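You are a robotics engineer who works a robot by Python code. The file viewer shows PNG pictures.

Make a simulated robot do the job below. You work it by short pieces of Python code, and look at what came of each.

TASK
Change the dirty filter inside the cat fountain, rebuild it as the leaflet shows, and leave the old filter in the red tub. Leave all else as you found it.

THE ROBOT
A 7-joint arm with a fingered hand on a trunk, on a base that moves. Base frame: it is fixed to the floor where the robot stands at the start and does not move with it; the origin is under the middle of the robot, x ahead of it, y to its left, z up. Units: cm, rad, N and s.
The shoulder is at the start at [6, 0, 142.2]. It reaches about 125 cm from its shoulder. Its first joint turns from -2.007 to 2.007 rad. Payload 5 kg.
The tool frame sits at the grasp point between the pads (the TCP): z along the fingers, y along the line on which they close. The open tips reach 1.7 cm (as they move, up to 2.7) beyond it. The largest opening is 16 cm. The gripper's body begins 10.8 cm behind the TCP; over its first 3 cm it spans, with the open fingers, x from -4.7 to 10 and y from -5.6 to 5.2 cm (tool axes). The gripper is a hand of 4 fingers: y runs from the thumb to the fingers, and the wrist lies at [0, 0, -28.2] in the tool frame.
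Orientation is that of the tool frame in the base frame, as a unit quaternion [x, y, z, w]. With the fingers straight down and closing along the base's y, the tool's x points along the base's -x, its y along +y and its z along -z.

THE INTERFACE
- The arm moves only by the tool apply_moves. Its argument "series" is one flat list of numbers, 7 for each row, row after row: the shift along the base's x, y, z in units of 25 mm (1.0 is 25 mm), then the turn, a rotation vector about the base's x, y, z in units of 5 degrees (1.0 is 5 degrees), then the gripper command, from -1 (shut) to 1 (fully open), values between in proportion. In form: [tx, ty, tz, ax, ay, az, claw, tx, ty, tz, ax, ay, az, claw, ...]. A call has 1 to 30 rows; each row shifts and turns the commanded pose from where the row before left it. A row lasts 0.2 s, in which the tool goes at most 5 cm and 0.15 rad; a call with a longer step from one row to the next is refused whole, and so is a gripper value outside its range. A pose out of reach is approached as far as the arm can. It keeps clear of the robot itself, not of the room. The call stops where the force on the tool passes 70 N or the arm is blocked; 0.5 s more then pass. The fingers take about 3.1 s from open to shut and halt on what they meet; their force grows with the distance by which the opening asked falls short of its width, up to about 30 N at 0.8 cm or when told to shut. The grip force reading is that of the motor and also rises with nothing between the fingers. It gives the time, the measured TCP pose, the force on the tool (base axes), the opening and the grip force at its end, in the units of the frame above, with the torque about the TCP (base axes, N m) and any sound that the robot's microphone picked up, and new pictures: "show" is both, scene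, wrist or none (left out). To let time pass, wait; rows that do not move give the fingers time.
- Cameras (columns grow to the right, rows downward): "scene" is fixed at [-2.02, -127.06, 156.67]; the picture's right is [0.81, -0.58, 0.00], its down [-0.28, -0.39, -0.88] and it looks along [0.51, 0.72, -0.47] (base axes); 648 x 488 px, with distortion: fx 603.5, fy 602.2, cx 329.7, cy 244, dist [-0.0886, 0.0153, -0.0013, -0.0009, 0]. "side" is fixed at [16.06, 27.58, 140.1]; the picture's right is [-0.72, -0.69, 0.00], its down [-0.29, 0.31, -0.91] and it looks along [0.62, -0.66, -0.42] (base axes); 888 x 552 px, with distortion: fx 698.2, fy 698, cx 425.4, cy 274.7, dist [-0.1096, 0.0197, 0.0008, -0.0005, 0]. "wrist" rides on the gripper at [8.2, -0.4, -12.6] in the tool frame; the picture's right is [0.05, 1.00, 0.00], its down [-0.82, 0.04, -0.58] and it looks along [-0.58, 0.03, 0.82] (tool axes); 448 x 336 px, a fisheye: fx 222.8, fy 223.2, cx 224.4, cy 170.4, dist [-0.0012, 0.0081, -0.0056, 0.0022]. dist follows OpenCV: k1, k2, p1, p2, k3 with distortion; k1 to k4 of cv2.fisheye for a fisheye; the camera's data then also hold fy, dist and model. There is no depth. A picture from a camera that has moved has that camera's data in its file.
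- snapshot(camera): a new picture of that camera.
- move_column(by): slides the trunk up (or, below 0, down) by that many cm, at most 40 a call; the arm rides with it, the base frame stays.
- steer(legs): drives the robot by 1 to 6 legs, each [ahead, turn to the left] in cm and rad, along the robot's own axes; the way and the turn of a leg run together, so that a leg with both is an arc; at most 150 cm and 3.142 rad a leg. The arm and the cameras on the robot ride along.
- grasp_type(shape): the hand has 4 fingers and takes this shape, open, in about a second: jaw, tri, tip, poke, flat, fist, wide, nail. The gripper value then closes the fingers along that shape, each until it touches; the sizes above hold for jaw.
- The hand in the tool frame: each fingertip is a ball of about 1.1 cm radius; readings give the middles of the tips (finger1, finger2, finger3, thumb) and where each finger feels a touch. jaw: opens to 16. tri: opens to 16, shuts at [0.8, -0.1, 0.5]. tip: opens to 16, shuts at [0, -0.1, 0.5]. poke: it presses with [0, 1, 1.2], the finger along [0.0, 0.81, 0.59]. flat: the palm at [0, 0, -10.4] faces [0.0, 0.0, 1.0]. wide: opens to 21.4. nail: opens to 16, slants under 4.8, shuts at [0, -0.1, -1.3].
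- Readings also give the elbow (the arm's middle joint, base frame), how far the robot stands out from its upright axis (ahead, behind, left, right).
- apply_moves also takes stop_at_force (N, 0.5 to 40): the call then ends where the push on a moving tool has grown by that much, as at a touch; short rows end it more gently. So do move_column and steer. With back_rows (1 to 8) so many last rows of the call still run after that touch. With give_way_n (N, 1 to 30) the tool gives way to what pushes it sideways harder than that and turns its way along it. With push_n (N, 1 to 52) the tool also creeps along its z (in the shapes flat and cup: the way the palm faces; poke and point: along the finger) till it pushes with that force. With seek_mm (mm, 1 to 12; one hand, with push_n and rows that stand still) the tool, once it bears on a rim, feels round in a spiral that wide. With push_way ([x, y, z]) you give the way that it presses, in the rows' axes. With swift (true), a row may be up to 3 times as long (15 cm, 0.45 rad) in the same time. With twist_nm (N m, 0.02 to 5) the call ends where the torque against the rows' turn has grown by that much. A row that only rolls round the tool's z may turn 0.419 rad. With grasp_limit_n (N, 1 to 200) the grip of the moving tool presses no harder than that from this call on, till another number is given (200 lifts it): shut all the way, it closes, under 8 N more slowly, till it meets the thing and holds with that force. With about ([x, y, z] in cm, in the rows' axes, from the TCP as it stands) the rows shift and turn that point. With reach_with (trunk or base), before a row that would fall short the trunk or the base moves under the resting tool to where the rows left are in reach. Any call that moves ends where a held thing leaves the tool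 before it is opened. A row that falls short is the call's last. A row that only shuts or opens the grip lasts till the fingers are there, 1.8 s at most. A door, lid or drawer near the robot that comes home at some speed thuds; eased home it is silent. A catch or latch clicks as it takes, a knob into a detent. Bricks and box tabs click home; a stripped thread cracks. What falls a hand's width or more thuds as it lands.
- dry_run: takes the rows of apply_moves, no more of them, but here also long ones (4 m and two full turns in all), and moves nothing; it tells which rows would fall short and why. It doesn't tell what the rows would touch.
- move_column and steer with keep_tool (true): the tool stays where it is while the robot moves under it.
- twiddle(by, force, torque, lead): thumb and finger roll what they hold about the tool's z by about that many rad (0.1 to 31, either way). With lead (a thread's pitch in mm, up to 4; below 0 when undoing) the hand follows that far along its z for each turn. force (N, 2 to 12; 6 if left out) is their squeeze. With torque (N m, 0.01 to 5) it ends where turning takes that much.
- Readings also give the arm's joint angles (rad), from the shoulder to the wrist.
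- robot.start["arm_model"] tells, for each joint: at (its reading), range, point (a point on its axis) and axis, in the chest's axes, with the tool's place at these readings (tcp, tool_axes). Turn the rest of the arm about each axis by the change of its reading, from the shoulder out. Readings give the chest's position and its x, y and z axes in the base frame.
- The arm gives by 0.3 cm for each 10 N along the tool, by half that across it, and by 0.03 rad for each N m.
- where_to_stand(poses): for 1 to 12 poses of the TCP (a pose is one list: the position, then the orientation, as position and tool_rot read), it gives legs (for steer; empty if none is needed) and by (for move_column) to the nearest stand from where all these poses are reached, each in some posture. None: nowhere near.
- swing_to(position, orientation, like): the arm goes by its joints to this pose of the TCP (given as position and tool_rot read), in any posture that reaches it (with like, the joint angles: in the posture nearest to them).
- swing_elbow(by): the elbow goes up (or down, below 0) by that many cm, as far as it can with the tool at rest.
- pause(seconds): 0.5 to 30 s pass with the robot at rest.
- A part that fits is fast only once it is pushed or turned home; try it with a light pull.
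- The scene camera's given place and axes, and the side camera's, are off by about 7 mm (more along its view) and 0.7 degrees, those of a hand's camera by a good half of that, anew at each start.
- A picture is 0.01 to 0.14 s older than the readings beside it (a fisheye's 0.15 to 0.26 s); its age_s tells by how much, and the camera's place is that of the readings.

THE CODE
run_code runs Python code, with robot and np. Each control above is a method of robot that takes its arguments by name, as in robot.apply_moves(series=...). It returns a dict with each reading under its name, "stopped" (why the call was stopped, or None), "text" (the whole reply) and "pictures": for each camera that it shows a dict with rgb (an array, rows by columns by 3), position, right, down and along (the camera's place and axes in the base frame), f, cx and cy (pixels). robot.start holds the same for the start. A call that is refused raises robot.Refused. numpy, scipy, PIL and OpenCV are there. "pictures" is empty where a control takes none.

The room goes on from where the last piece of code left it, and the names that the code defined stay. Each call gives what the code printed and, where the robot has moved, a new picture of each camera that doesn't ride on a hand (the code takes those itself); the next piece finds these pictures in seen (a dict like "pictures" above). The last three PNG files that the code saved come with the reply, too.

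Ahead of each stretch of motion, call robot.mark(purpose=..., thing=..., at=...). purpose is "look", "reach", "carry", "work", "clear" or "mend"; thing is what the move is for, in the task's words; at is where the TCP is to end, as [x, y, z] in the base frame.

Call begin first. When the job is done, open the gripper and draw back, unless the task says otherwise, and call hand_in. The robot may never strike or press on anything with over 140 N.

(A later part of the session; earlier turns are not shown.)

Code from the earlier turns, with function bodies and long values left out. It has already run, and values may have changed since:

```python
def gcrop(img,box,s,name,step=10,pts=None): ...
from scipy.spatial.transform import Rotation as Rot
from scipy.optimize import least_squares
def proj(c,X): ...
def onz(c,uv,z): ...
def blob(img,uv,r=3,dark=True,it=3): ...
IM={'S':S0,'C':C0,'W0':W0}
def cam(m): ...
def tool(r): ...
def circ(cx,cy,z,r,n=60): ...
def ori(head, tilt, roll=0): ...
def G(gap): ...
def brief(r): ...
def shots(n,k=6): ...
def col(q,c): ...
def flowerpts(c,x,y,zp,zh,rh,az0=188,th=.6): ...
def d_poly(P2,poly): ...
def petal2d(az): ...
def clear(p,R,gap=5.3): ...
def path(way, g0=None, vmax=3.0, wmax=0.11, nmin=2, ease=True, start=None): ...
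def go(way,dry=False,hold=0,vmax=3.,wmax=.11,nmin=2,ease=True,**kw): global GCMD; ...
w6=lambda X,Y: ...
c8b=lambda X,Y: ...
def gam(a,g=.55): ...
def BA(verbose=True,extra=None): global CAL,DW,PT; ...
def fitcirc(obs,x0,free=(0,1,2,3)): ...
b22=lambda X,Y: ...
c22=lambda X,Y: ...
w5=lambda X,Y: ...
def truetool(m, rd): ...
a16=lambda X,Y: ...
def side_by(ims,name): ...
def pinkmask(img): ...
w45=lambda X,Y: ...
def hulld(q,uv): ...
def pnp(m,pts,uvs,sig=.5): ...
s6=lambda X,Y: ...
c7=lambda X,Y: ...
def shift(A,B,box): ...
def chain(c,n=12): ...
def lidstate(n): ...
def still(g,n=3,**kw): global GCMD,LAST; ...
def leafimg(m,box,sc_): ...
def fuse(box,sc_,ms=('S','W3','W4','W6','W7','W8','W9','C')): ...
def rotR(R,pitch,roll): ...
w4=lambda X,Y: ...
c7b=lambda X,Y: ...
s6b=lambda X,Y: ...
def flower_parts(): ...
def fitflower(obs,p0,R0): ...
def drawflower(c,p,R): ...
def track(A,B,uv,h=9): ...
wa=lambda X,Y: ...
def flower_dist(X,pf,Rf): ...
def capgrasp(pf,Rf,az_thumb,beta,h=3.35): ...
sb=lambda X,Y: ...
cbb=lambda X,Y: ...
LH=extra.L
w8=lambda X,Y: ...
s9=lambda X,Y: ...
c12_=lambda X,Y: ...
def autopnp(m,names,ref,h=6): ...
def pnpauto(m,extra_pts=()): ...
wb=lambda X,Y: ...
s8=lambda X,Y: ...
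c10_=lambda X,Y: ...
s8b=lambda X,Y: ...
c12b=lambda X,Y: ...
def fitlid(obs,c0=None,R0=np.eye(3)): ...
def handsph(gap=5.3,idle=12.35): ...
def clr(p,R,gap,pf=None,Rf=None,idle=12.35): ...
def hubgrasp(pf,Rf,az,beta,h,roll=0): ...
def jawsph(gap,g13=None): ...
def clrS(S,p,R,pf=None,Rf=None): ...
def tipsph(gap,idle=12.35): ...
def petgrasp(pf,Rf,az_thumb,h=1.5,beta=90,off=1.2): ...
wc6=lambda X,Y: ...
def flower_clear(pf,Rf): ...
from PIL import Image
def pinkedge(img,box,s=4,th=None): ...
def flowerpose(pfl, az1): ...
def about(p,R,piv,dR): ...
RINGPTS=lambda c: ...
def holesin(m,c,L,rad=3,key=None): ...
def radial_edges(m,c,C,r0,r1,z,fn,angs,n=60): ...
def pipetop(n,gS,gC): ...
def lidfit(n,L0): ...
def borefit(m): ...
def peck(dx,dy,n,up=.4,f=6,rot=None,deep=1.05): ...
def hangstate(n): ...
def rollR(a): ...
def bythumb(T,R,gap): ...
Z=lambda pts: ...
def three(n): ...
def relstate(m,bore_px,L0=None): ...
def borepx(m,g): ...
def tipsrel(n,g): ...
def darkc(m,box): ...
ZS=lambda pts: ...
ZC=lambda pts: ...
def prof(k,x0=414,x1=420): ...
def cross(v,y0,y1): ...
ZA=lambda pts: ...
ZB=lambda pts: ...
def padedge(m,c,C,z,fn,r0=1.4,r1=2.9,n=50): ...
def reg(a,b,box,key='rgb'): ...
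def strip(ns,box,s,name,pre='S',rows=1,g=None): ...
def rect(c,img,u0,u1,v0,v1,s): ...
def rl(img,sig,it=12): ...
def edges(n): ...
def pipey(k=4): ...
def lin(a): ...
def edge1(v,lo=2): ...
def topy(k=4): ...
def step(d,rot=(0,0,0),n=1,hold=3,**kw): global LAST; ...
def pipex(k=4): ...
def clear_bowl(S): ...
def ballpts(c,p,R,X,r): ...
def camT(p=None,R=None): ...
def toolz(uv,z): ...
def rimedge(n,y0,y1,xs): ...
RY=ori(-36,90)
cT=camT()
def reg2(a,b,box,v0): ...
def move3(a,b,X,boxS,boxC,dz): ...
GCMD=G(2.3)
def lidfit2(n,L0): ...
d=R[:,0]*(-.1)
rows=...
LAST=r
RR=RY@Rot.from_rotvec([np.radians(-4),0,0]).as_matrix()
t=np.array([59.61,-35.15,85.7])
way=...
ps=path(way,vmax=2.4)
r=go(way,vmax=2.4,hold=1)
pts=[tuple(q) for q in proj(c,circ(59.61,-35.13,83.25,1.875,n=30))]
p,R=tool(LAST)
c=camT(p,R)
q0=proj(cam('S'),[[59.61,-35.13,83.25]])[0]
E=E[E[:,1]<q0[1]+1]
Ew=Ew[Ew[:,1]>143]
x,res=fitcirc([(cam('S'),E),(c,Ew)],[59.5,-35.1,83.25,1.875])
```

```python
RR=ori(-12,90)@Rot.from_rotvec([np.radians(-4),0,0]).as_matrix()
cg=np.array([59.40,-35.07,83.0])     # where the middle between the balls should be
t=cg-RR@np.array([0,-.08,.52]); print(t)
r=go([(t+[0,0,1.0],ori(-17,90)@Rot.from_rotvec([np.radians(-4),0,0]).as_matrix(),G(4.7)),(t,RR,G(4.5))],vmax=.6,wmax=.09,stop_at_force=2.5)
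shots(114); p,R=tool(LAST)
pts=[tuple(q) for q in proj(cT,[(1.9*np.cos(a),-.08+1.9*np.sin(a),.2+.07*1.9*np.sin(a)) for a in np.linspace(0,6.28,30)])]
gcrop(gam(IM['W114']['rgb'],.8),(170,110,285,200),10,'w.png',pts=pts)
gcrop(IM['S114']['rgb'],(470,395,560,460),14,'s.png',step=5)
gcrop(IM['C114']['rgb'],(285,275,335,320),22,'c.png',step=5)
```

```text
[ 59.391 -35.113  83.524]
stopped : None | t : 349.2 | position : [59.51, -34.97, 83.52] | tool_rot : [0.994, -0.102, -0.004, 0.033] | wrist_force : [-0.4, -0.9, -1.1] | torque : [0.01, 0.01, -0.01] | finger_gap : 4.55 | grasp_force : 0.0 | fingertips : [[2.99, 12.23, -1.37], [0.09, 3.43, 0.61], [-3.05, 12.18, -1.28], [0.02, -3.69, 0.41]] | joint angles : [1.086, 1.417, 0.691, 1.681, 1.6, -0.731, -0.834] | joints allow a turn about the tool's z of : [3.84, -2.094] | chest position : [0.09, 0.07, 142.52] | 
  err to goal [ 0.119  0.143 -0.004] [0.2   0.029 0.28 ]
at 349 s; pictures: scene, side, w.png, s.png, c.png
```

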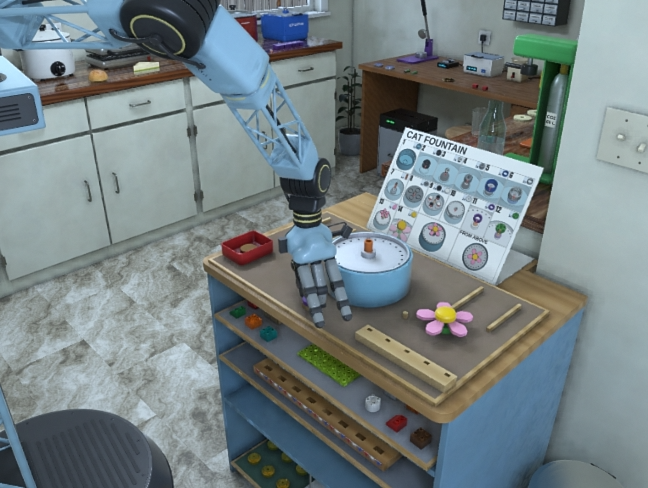

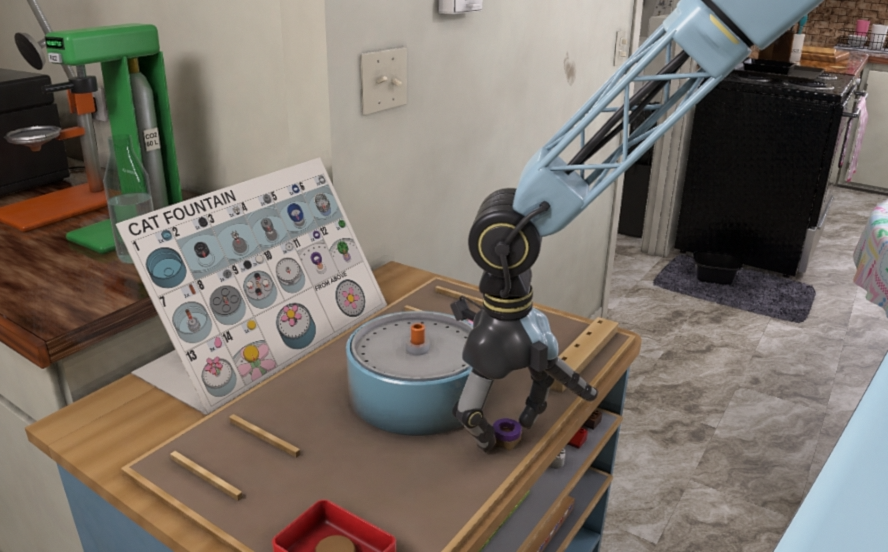

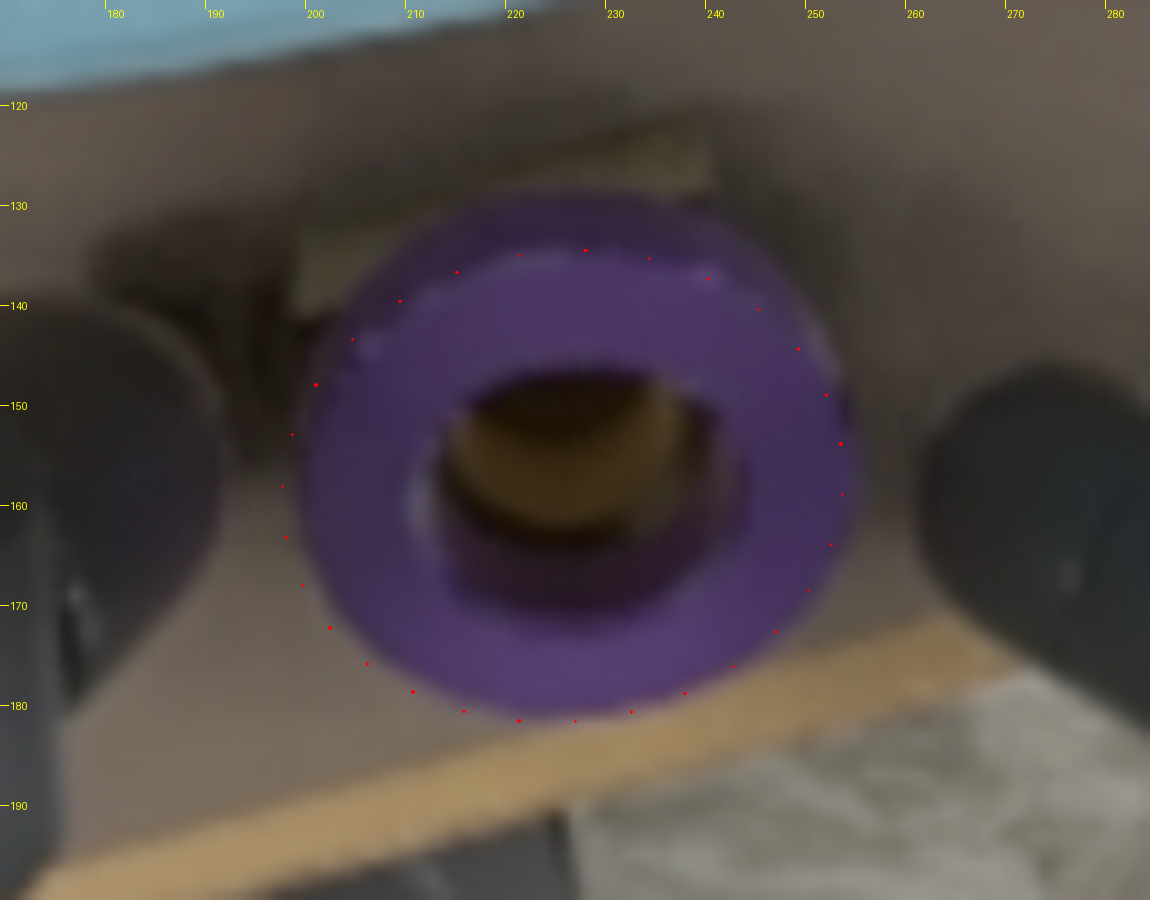

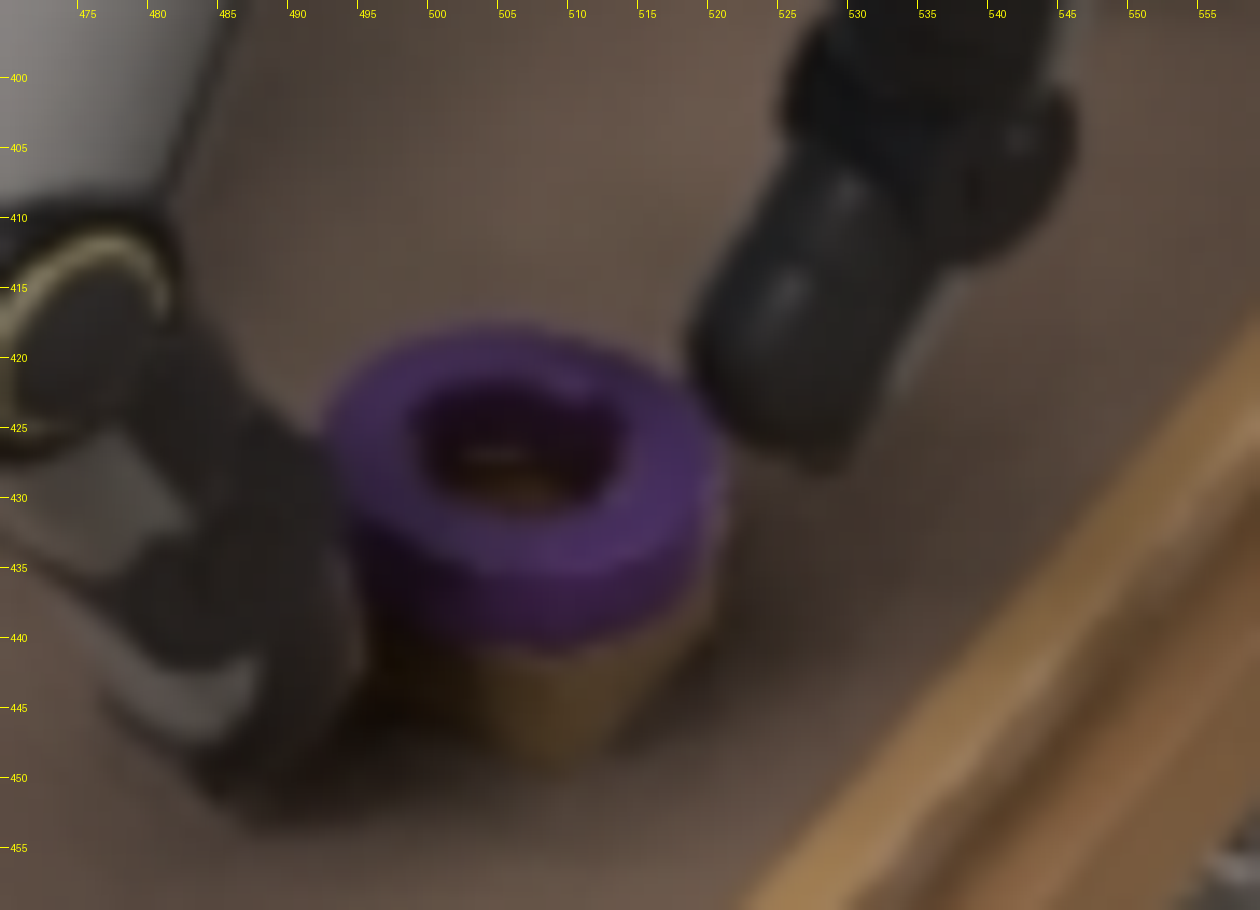

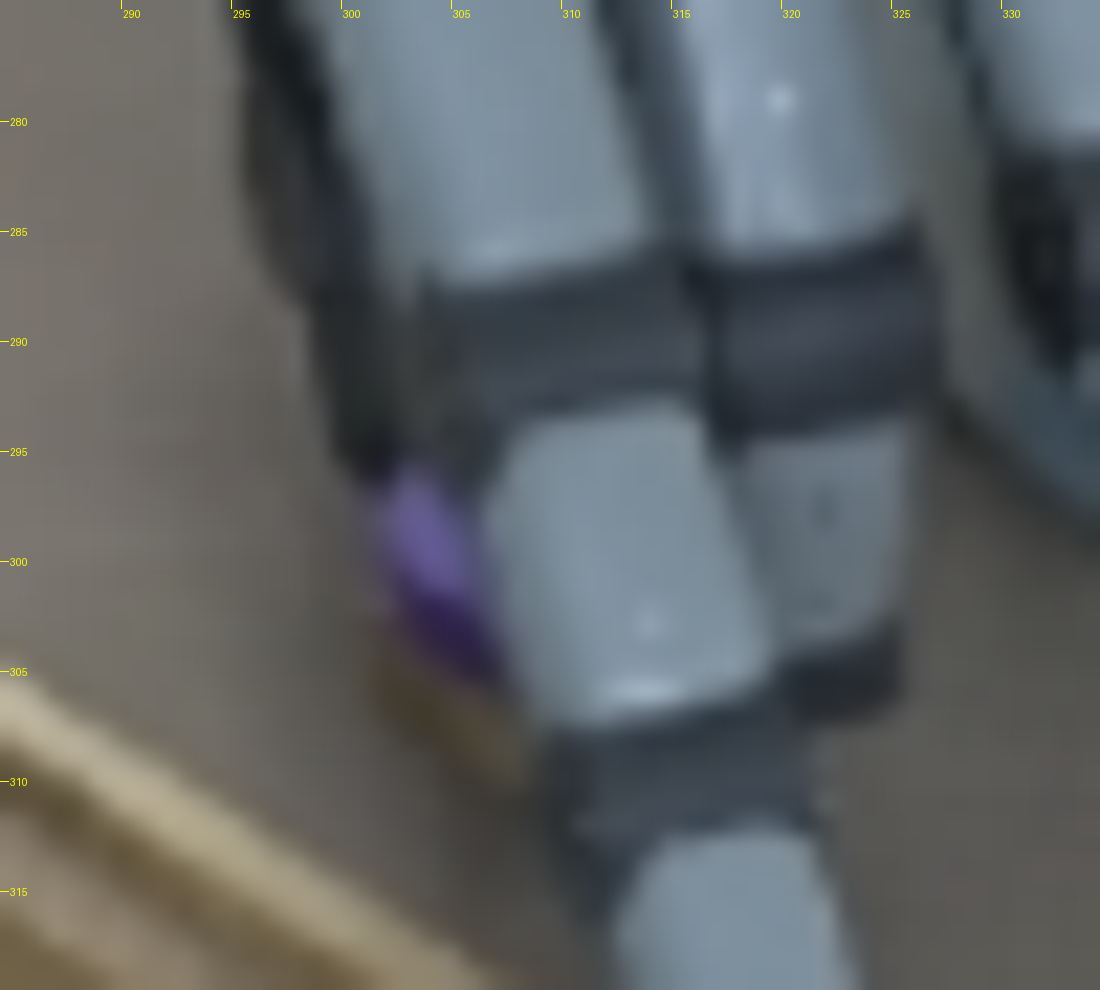

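```python
p,R=tool(LAST); d=R[:,1]*.06
r=robot.apply_moves(series=list(d/2.5)+[0,0,0,GCMD]+[0,0,0,0,0,0,G(2.8)]*3,grasp_limit_n=8); LAST=r; GCMD=G(2.8); brief(r)
shots(115)
if r['grasp_force']>5 and 3.2<r['finger_gap']<3.7:
    robot.mark(purpose='carry',thing='purple ring',at=[75.6,-34.8,91.3])
    p,R=tool(LAST); t=np.array([75.55,-34.85,94.5])
    way=[(p+[0,0,2.5],RR,GCMD),(p+[.6,0,8.0],RR,GCMD),(np.array([63.5,-35.0,94.5]),RR,GCMD),(np.array([72.5,-34.9,96.0]),RR,GCMD),(t+[-.2,0,.8],RR,GCMD),(t,RR,GCMD)]
    ps=path(way,vmax=2.3)
    for q in ps:
        S=tipsph(3.5,9.7).copy(); S[:,:3]=q[0]+S[:,:3]@q[1].T; print(q[0].round(1),np.array(clear_bowl(S)[:2]),end='; ')
    r=go(way,vmax=2.3,hold=2)
shots(116,10)
ims=[gcrop(gam(IM['W%d'%n]['rgb'],.7),(185,110,270,195),8,None) for n in (115,116)]
o=Image.new('RGB',(1360,680)); o.paste(ims[0],(0,0)); o.paste(ims[1],(680,0)); o.save('w.png')
gcrop(IM['S116']['rgb'],(390,295,450,360),16,'s.png',step=5)
gcrop(IM['C116']['rgb'],(345,215,395,262),22,'c.png',step=5)
```

```text
stopped : None | t : 350.8 | position : [59.44, -35.19, 83.38] | tool_rot : [0.994, -0.102, -0.004, 0.033] | wrist_force : [-0.8, 1.0, -0.3] | mean force : [-0.01, 0.16, 0.15] | torque : [0.0, -0.01, -0.01] | finger_gap : 3.4 | grasp_force : 8.0 | fingertips : [[2.99, 10.63, -0.04], [-0.01, 2.65, 0.63], [-2.99, 10.46, 0.01], [0.02, -2.94, 0.38]] | touch : [None, [0.04, 1.85, 0.48], None, [0.0, -1.91, 0.43]] | joint angles : [1.087, 1.417, 0.691, 1.681, 1.6, -0.731, -0.834] | joints allow a turn about the tool's z of : [3.84, -2.094] | chest position : [0.08, 0.07, 142.52] | 
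[ 59.4 -35.2  84.5] [4.32 6.3 ]; [ 59.4 -35.2  85.9] [4.31 7.21]; [ 59.5 -35.2  87.7] [4.27 8.46]; [ 59.7 -35.2  89.7] [4.1  9.96]; [ 60.1 -35.2  91.6] [ 3.91 11.4 ]; [ 61.5 -35.1  93.3] [ 3.22 11.57]; [ 63.6 -35.   94.5] [2.8  9.67]; [ 65.6 -35.   95.1] [3.26 7.81]; [ 67.9 -34.9  95.6] [3.83 5.92]; [ 70.  -34.9  95.9] [4.86 4.21]; [ 72.  -34.9  96. ] [5.94 2.84]; [ 73.9 -34.9  95.9] [5.77 2.06]; [ 75.2 -34.9  95.4] [5.31 1.66]; [ 75.6 -34.8  94.5] [4.4  1.08]; stopped : None | t : 354.3 | position : [75.58, -34.96, 94.47] | tool_rot : [0.994, -0.107, -0.003, 0.035] | wrist_force : [-0.4, -0.2, -0.9] | mean force : [0.06, 0.01, -0.25] | torque : [0.02, -0.01, -0.01] | finger_gap : 3.4 | grasp_force : 8.0 | fingertips : [[2.95, 10.3, 0.2], [-0.01, 2.65, 0.63], [-3.11, 10.31, 0.12], [0.02, -2.94, 0.38]] | touch : [None, [0.14, 1.9, 0.44], None, [0.05, -1.89, 0.57]] | joint angles : [0.937, 1.391, 0.862, 1.37, 1.88, -0.969, -1.075] | joints allow a turn about the tool's z of : [4.538, -1.92] | chest position : [0.03, -0.05, 142.47] | 
  err to goal [ 0.03 -0.11 -0.03] [-0.042 -0.08  -0.285]
at 354 s; pictures: scene, side, w.png, s.png, c.png
```

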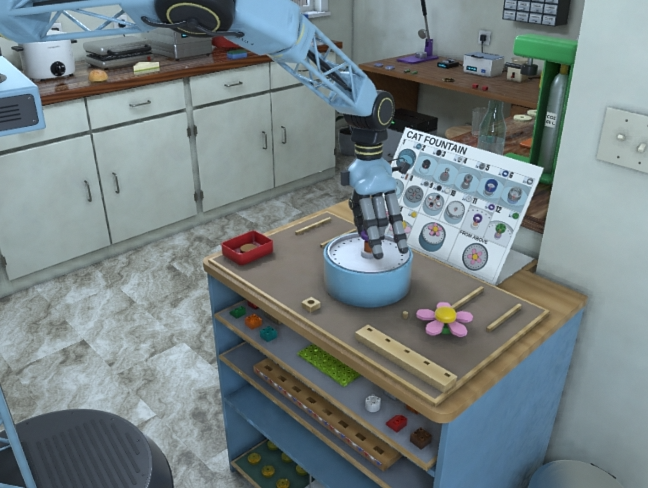

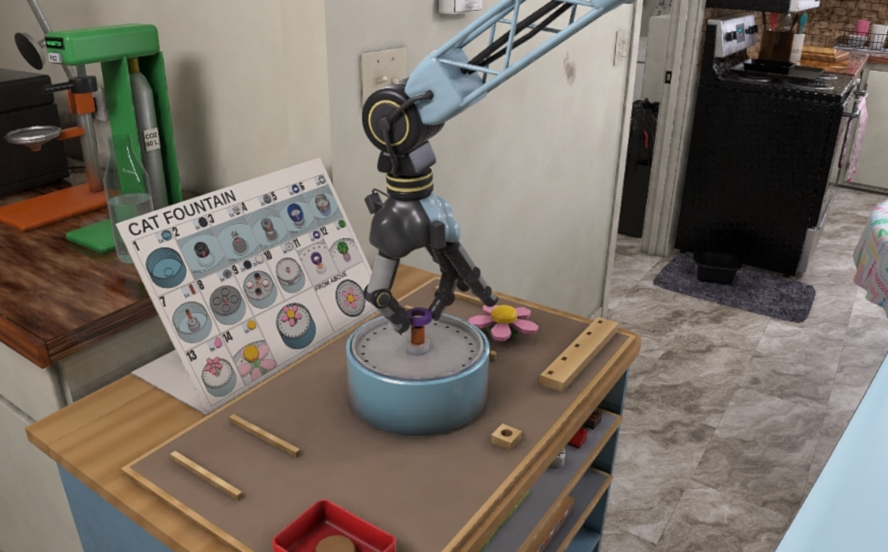

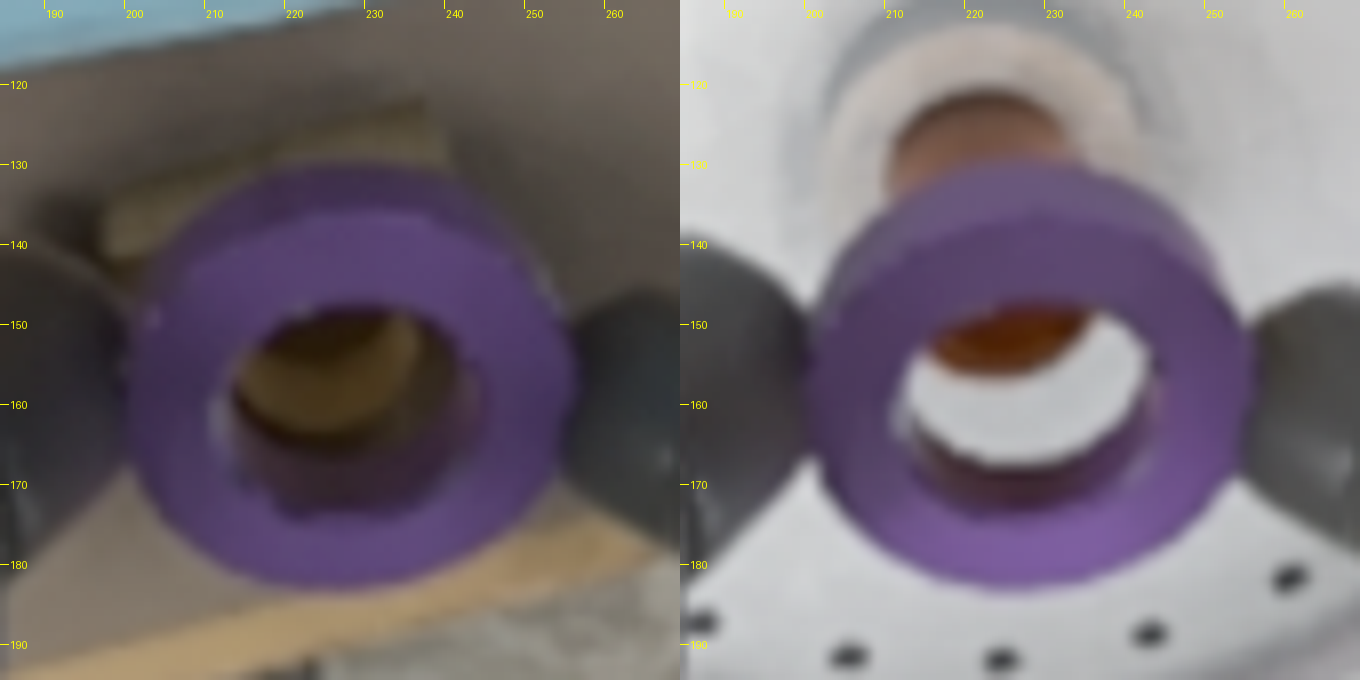

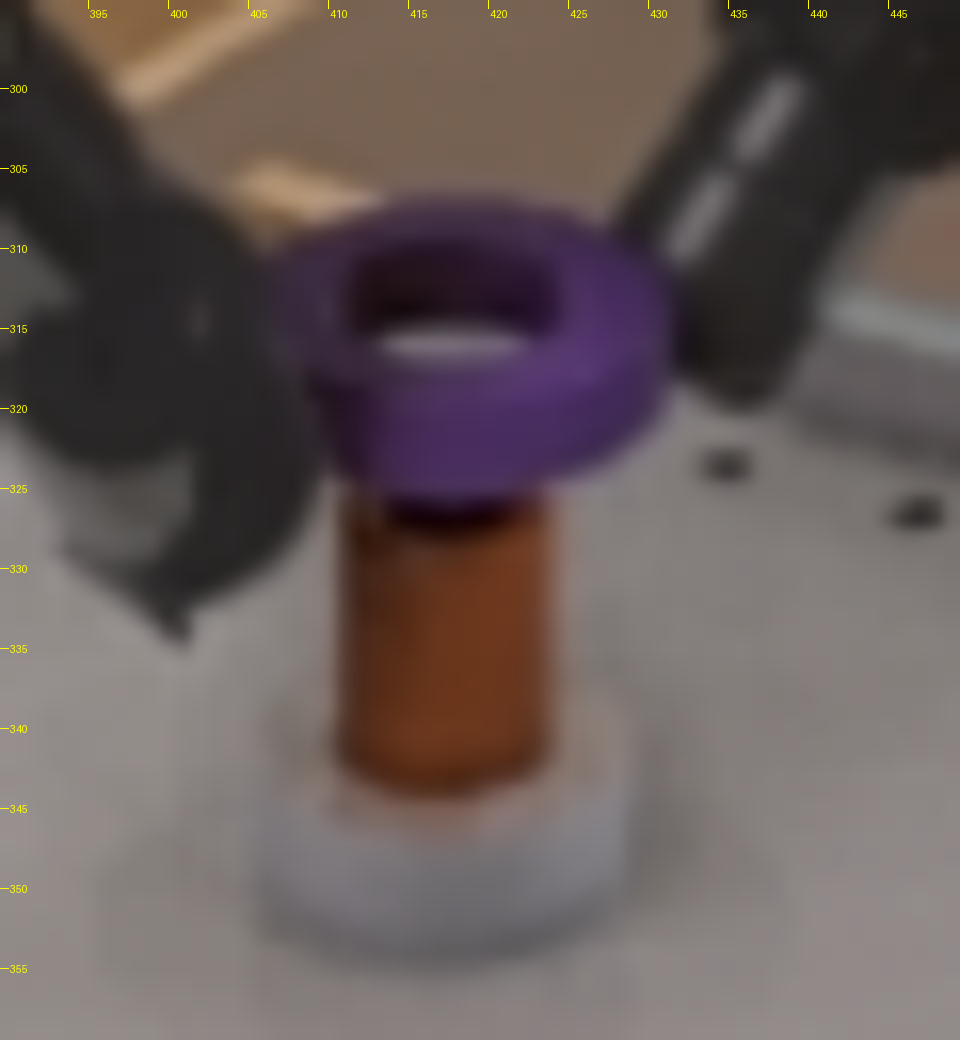

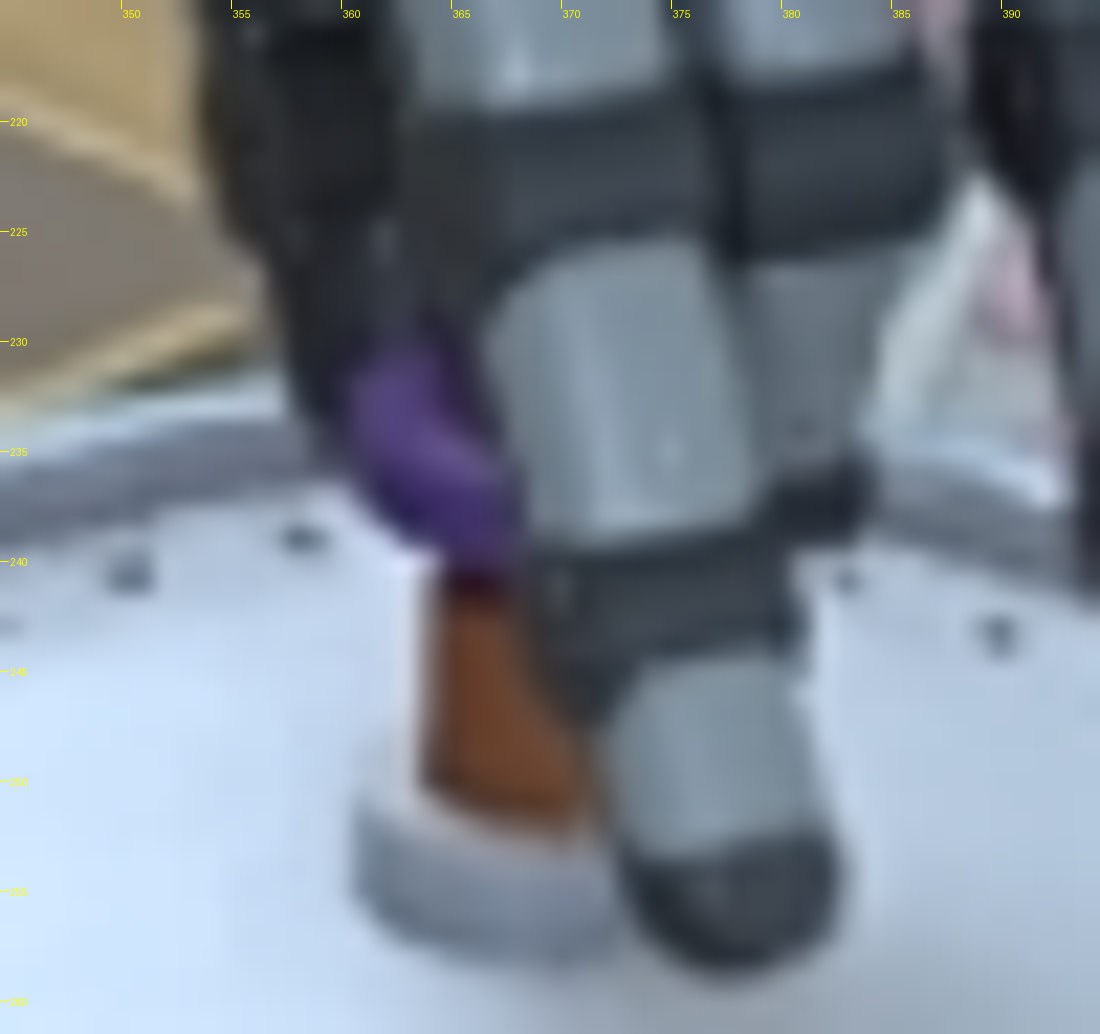

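```python
import inspect
shots(117,8)
gcrop(IM['W117']['rgb'],(164,110,288,220),7,'a.png')
gcrop(IM['S117']['rgb'],(370,285,470,375),9,'b.png')
c=cam('C'); print(proj(c,np.array([[75.77,-34.73,92.45]])))
u=proj(c,np.array([[75.77,-34.73,92.45]]))[0].astype(int)
gcrop(IM['C117']['rgb'],(u[0]-30,u[1]-30,u[0]+30,u[1]+25),14,'c.png')
print(LH)
```

```text
[[368.043 240.525]]
[ 75.714 -34.771  88.834   7.815  -0.119]
at 354 s; pictures: a.png, b.png, c.png
```

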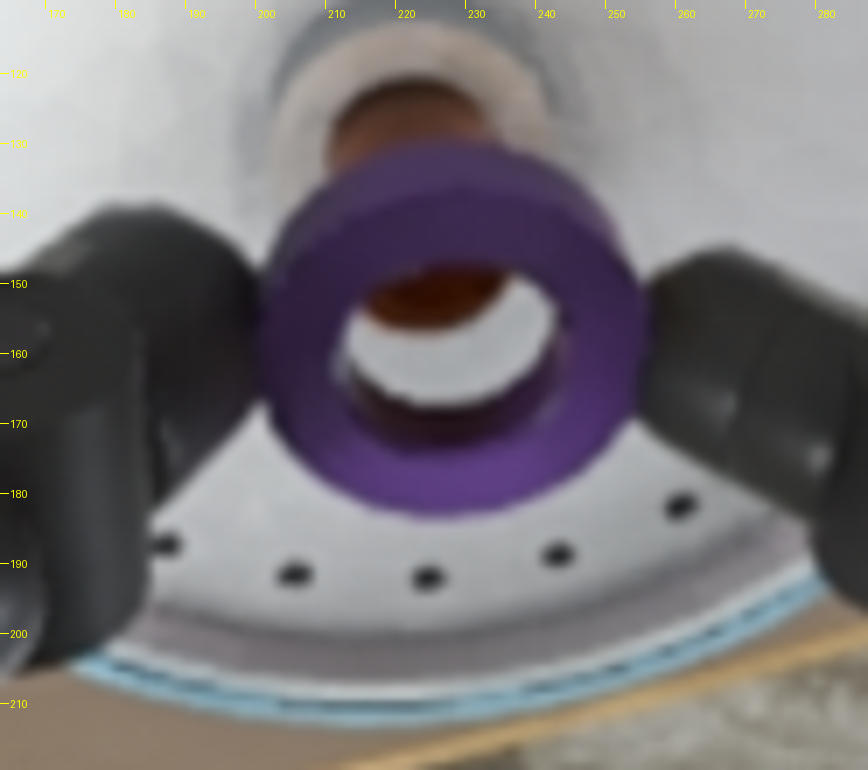

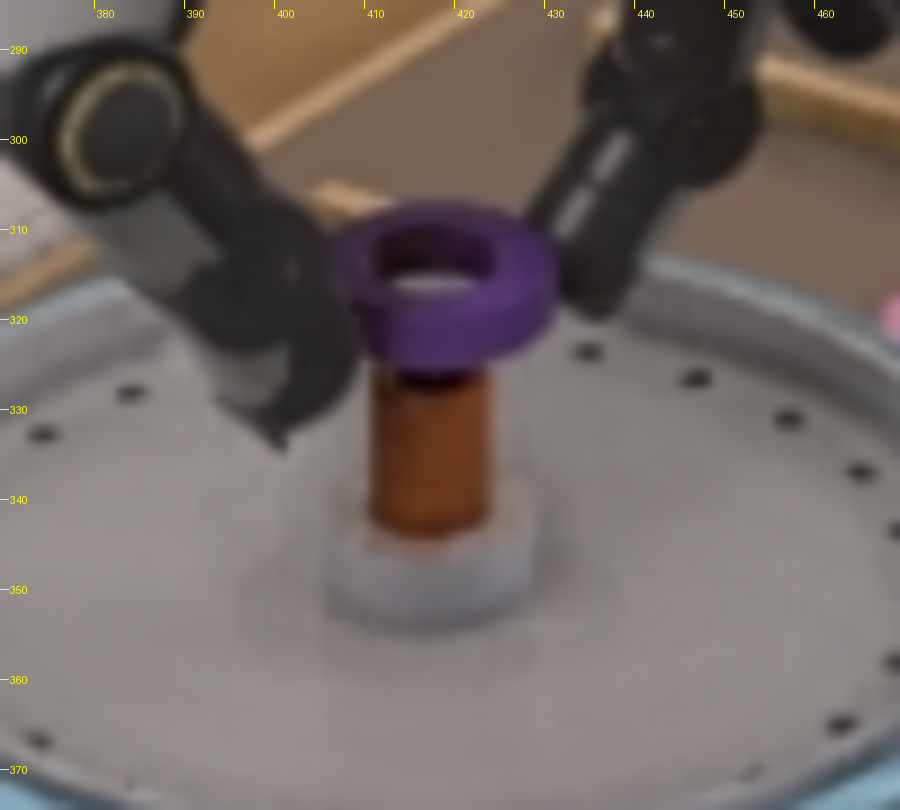

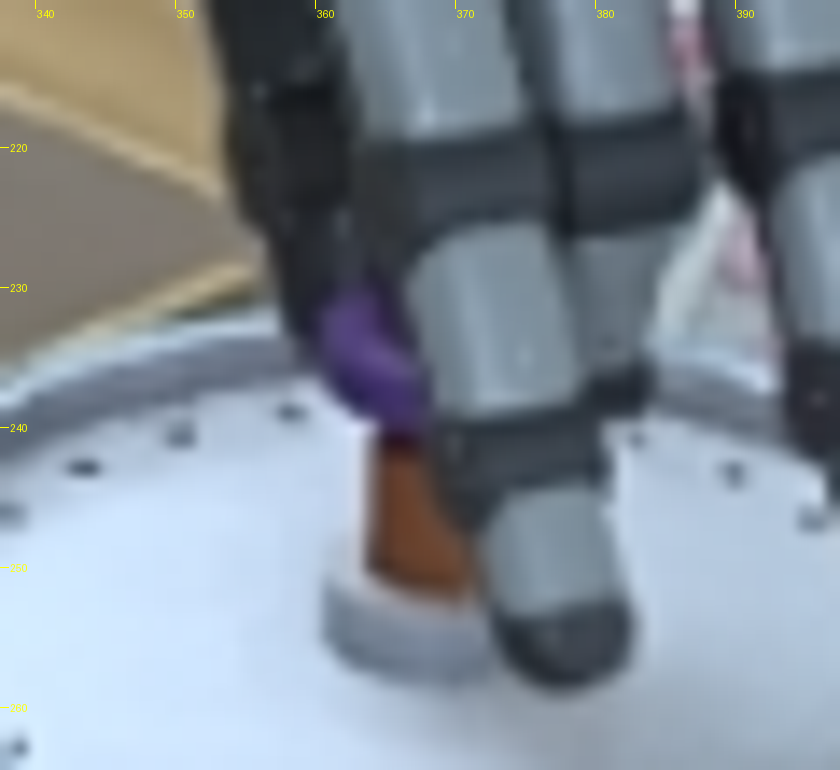

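```python
from scipy.ndimage import map_coordinates as mc
A=IM['W117']['rgb'].astype(float)
gcrop(gam(IM['W117']['rgb'],.55),(190,105,266,190),11,'a.png')
for y in range(108,190): print(y,A[y,222:227].mean(0).round().astype(int),end=' | ')
print(); print(np.array(RR).round(3))
gcrop(IM['W117']['rgb'],(100,30,350,230),4,'b.png',step=20)
```

```text
108 [117 119 122] | 109 [103 107 110] | 110 [106 110 113] | 111 [111 114 117] | 112 [122 122 123] | 113 [148 143 141] | 114 [161 151 147] | 115 [163 151 145] | 116 [160 148 141] | 117 [155 145 138] | 118 [153 143 137] | 119 [145 136 131] | 120 [114 104  99] | 121 [75 63 57] | 122 [51 35 27] | 123 [56 37 27] | 124 [68 44 34] | 125 [75 49 38] | 126 [79 51 39] | 127 [82 52 40] | 128 [83 53 45] | 129 [82 54 56] | 130 [79 56 72] | 131 [76 56 84] | 132 [73 55 89] | 133 [72 55 91] | 134 [72 55 91] | 135 [72 55 92] | 136 [71 53 92] | 137 [67 48 88] | 138 [59 40 78] | 139 [57 39 75] | 140 [57 40 75] | 141 [57 40 75] | 142 [58 40 75] | 143 [58 40 76] | 144 [58 40 76] | 145 [58 40 76] | 146 [58 40 73] | 147 [57 37 64] | 148 [55 32 48] | 149 [51 24 27] | 150 [47 17 11] | 151 [46 15  4] | 152 [46 14  1] | 153 [48 16  1] | 154 [54 21  6] | 155 [57 26 13] | 156 [72 47 37] | 157 [118 101  97] | 158 [153 146 145] | 159 [167 165 167] | 160 [165 168 170] | 161 [166 168 172] | 162 [165 168 171] | 163 [165 168 171] | 164 [167 170 173] | 165 [170 173 176] | 166 [154 154 157] | 167 [108 105 108] | 168 [53 43 48] | 169 [32 18 24] | 170 [37 21 28] | 171 [39 21 30] | 172 [39 22 36] | 173 [44 25 50] | 174 [56 35 73] | 175 [ 73  49 100] | 176 [ 86  60 120] | 177 [ 91  62 126] | 178 [ 91  62 127] | 179 [ 91  61 127] | 180 [ 90  61 127] | 181 [ 87  60 123] | 182 [ 89  66 121] | 183 [114  99 138] | 184 [151 143 165] | 185 [175 173 183] | 186 [175 176 179] |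 187 [171 174 176] | 188 [170 173 175] | 189 [167 170 171] | 
[[ 0.978 -0.207 -0.015]
 [-0.208 -0.976 -0.068]
 [ 0.     0.07  -0.998]]
at 354 s; pictures: a.png, b.png
```

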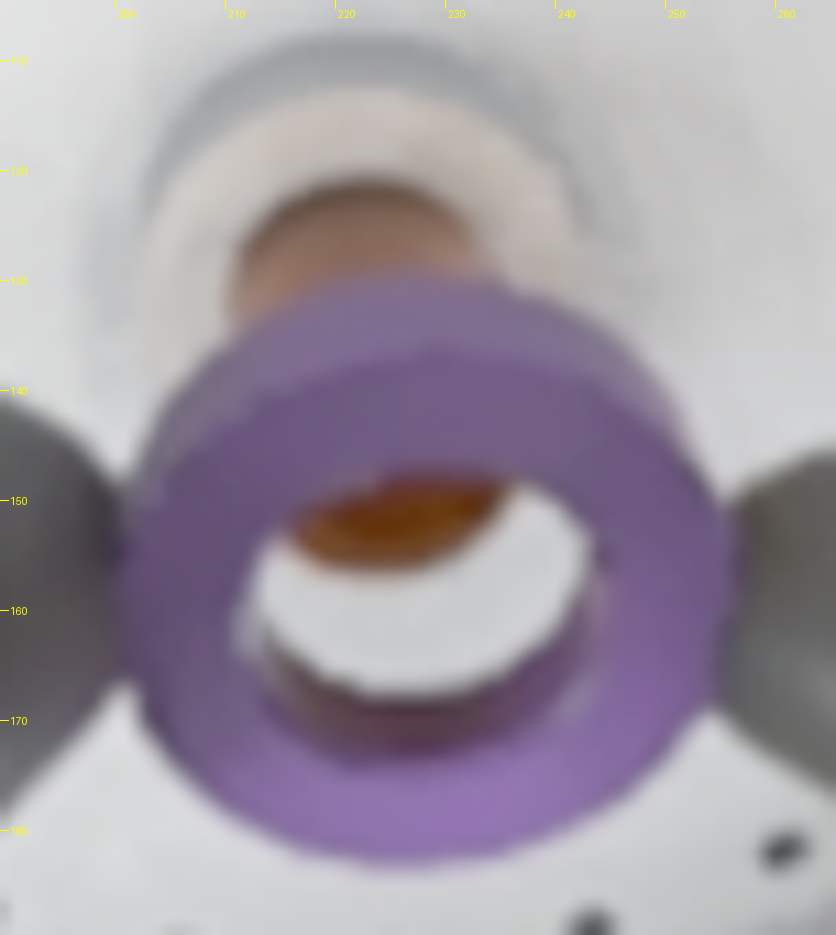

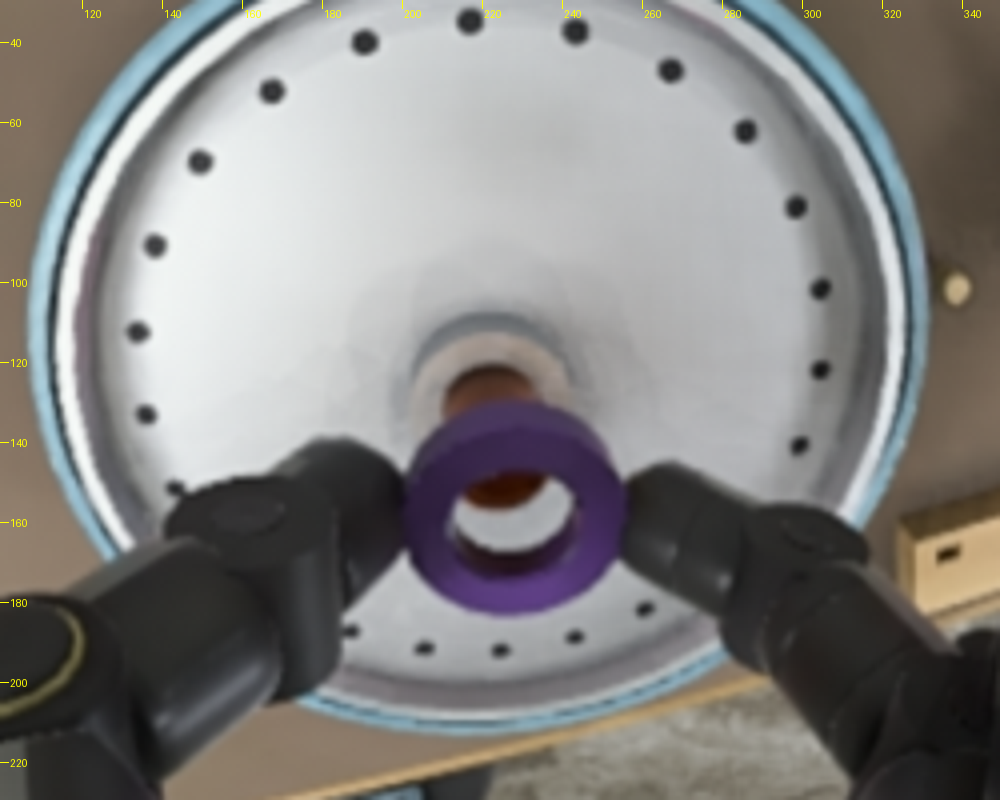

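```python
I=IM['W117']['rgb']
h0=[(216.5,34.5),(243,37.3),(267,47),(285.5,62),(298,81),(304,101.5),(304,121.5),(299,140.5),(260.5,181.3),(243,188.3),(224.3,191.7),(205.3,191.2),(135.7,132.7),(133.7,112),(137.8,90.7),(149,70),(167,52),(190,39.8)]
h=np.array([blob(I,np.array(u),3.5) for u in h0]); print((h-np.array(h0)).round(1).tolist())
p=np.array(LAST['position']); R=Rot.from_quat(LAST['tool_rot']).as_matrix()
cw=camT(p,R)
L=fitlid([(cw,h)]); print(L[0],np.degrees(Rot.from_matrix(L[1]).as_rotvec()),L[2])
# pipe far edge, collar
for z,r_,name in [(92.45,1.0,'pipe top'),(90.15,1.0,'pipe base'),(90.15,1.72,'collar top'),(88.85,1.72,'collar base')]:
    a=np.radians(np.arange(0,360,3)); P=L[0]+np.c_[r_*np.cos(a),r_*np.sin(a),np.full(len(a),z-88.834)]@L[1].T
    q=proj(cw,P); print(name,q[q[:,1].argmin()].round(1),q[q[:,1].argmax()].round(1),q[:,0].min().round(1),q[:,0].max().round(1))
# ring edges
def radial(ch,c0,ang,r0,r1,sign):
    out=[]
    for t in np.radians(ang):
        s=np.arange(r0,r1,.25); x=c0[0]+s*np.cos(t)*c0[2]; y=c0[1]+s*np.sin(t)
        v=mc(ch,[y,x],order=3); g=np.gradient(v)*sign; j=g.argmax(); out.append((x[j],y[j]))
    return np.array(out)
A=I.astype(float); pur=A[...,2]-A[...,1]; gr=A[...,1]
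topfar=radial(gr,(227.5,160,1.18),range(30,151,10),19,27,1)
botnear=np.r_[radial(gr,(226.5,153,1.15),[215,222,305,315,325],19,28,1),radial(A[...,2]-A[...,0],(226.5,153,1.15),range(245,286,8),20,27,-1)]
topnear=radial(gr,(227.5,160,1.18),range(230,311,10),20,26,1)
inbot=radial(gr,(226.5,154,1.18),range(30,151,12),9,17,-1)
intop=radial(A[...,2],(227,160.5,1.18),range(70,121,10),11,17,1)
innear=radial(gr,(227,160.5,1.18),[200,210,320,330],9,17,-1)
gcrop(gam(I,.55),(190,105,266,190),11,'a.png',pts=np.r_[topfar,botnear,topnear,inbot,intop,innear])
def ringres(x,fixr=True):
    c=x[:3]; Rr=Rot.from_rotvec([x[3],x[4],0]).as_matrix(); ro,ri,H=1.9,x[5],x[6]
    a=np.radians(np.arange(0,360,.5)); res=[]
    for pts,r_,z in [(topfar,ro,H),(topnear,ro,H),(botnear,ro,0),(inbot,ri,0),(intop,ri,H),(innear,ri,H)]:
        q=proj(cw,c+np.c_[r_*np.cos(a),r_*np.sin(a),np.full(len(a),z)]@Rr.T)
        res+=[np.linalg.norm(q-u,axis=1).min() for u in pts]
    return np.array(res)
s=least_squares(ringres,[75.6,-35,93.3,0,0,1.05,1.0],x_scale=[1,1,1,.1,.1,.1,.1],loss='soft_l1',f_scale=.3); print(s.x.round(3),np.degrees(s.x[3:5]),s.fun.mean())
for z in (93.0,93.2,93.4,93.6):
    s2=least_squares(lambda x:ringres(np.r_[x[:2],z,x[2:]]),[75.6,-35,0,0,1.05,1.0],x_scale=[1,1,.1,.1,.1,.1],loss='soft_l1',f_scale=.3); print(z,s2.x.round(3),np.degrees(s2.x[2:4]).round(1),s2.fun.mean().round(3))
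```

```text
[[0.6, 0.4], [0.6, 0.1], [0.3, 0.1], [0.5, 0.4], [0.8, 0.3], [0.9, 0.3], [0.8, 0.5], [0.5, 0.4], [0.3, 0.6], [0.3, 0.6], [0.4, 0.5], [0.4, 0.5], [0.3, 0.6], [0.2, 0.6], [0.5, 0.3], [0.6, 0.1], [0.5, 0.4], [0.7, 0.3]]
[ 75.656 -34.923  88.857] [ 0.075 -0.149  0.443] 0.22880951808002692
pipe top [225.2 133.8] [223.8 157.2] 210.9 237.9
pipe base [223.  121.1] [221.9 142.6] 210.3 234.4
collar top [223.5 112.8] [221.5 149.9] 201.6 243.0
collar base [222.4 107.3] [220.6 142.6] 201.9 240.8
[ 75.6   -35.05   93.595  -0.013  -0.014   1.119   0.913] [-0.737 -0.782] 0.2925442873076733
93.0 [ 75.265 -35.041  -0.003   0.05    1.155   1.105] [-0.2  2.9] 0.383
93.2 [ 75.38  -35.044  -0.008   0.028   1.144   1.041] [-0.5  1.6] 0.336
93.4 [ 75.493 -35.048  -0.009   0.006   1.133   0.976] [-0.5  0.3] 0.305
93.6 [ 75.603 -35.049  -0.012  -0.015   1.119   0.911] [-0.7 -0.8] 0.293
at 354 s; pictures: a.png
```

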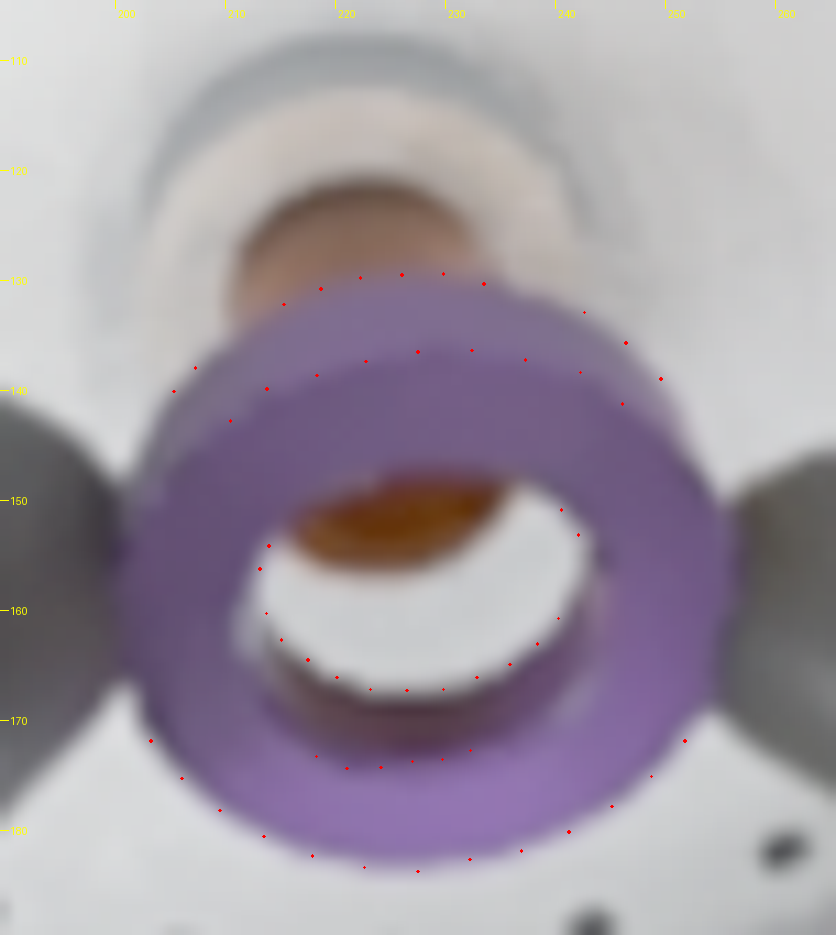

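```python
cs=cam('S'); S=IM['S117']['rgb'].astype(float)
for y in range(303,330): print(y,S[y,416:421].mean(0).round().astype(int),end=' | ')
print()
a=np.radians(np.arange(0,360,2))
for z in (90.1,93.2,93.4,93.6):
    for dz in (0,1.0):
        q=proj(cs,np.array([75.77-.12,-34.73-.12,z+dz] if z>91 else [75.77,-34.73,z+dz])+np.c_[1.9*np.cos(a),1.9*np.sin(a),0*a]); print(z,dz,q[:,1].min().round(1),q[:,1].max().round(1),q[:,0].max().round(1))
print(S[315:319,426:436].mean(0).round().astype(int).tolist())
```

```text
303 [118  97  82] | 304 [118  97  82] | 305 [117  97  84] | 306 [114  95  89] | 307 [88 69 77] | 308 [68 49 69] | 309 [60 42 65] | 310 [44 27 46] | 311 [39 22 37] | 312 [39 22 35] | 313 [35 19 31] | 314 [35 22 32] | 315 [69 59 68] | 316 [113 103 116] | 317 [ 93  77 101] | 318 [76 54 89] | 319 [76 50 93] | 320 [75 47 94] | 321 [72 44 92] | 322 [71 44 93] | 323 [71 44 93] | 324 [72 46 92] | 325 [70 46 83] | 326 [40 19 40] | 327 [25  2  6] | 328 [51 22 13] | 329 [84 46 29] | 
90.1 0 334.4 347.9 430.3
90.1 1.0 328.3 341.7 430.3
93.2 0 315.5 328.5 431.6
93.2 1.0 309.3 322.1 431.7
93.4 0 314.2 327.2 431.7
93.4 1.0 308.0 320.8 431.7
93.6 0 313.0 325.9 431.7
93.6 1.0 306.8 319.5 431.7
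[[83, 54, 108], [79, 50, 104], [74, 47, 98], [70, 46, 92], [68, 48, 86], [60, 46, 71], [40, 31, 43], [32, 27, 30], [35, 30, 30], [38, 34, 33]]
at 354 s; pictures: none, as the robot has not moved
```

```python
robot.mark(purpose='carry',thing='purple ring',at=[75.63,-34.83,91.15])
rows=[]
for d in [(0.025,0.065,-.3)]*2+[(0,0,-.2)]*8:
    rows+=list(np.array(d)/2.5)+[0,0,0,GCMD]
rows+=[0,0,0,0,0,0,GCMD]*3
r=robot.apply_moves(series=rows,stop_at_force=2.5); LAST=r
print(r['text'])
shots(118,6)
gcrop(gam(IM['W118']['rgb'],.6),(164,110,288,220),7,'a.png')
gcrop(IM['S118']['rgb'],(370,285,470,375),9,'b.png')
print(topy(),pipex())
```

```text
t: 357.0
position: [75.71, -34.69, 92.32]
tool_rot: [0.994, -0.107, -0.003, 0.035]
wrist_force: [0.0, 0.5, -0.4]
mean force: [-0.17, 0.0, 0.16]
torque: [0.0, 0.0, 0.01]
finger_gap: 3.4
grasp_force: 8.5
shape: tip
fingertips: [[2.95, 10.3, 0.2], [-0.01, 2.65, 0.63], [-3.11, 10.31, 0.12], [0.02, -2.94, 0.38]]
touch: [-, [0.04, 1.93, 0.47], -, [0.08, -1.87, 0.49]]
joint angles: [0.925, 1.421, 0.848, 1.349, 1.866, -0.951, -1.07]
elbow: [38.47, -37.69, 147.16]
joints allow a turn about the tool's z of: [4.538, -1.92]
trunk travel left (down, up): [-77.8, 21.2]
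robot x, y, heading: [-0.21, 0.1, -0.005]
stands out: [86.6, 31.0, 35.0, 47.1]
chest position: [0.01, -0.04, 142.47]
chest axes: [[1.0, 0.0, -0.0001], [0.0, 1.0, 0.0002], [0.0001, -0.0002, 1.0]]
322.47 409.58
at 357 s; pictures: scene, side, a.png, b.png
```

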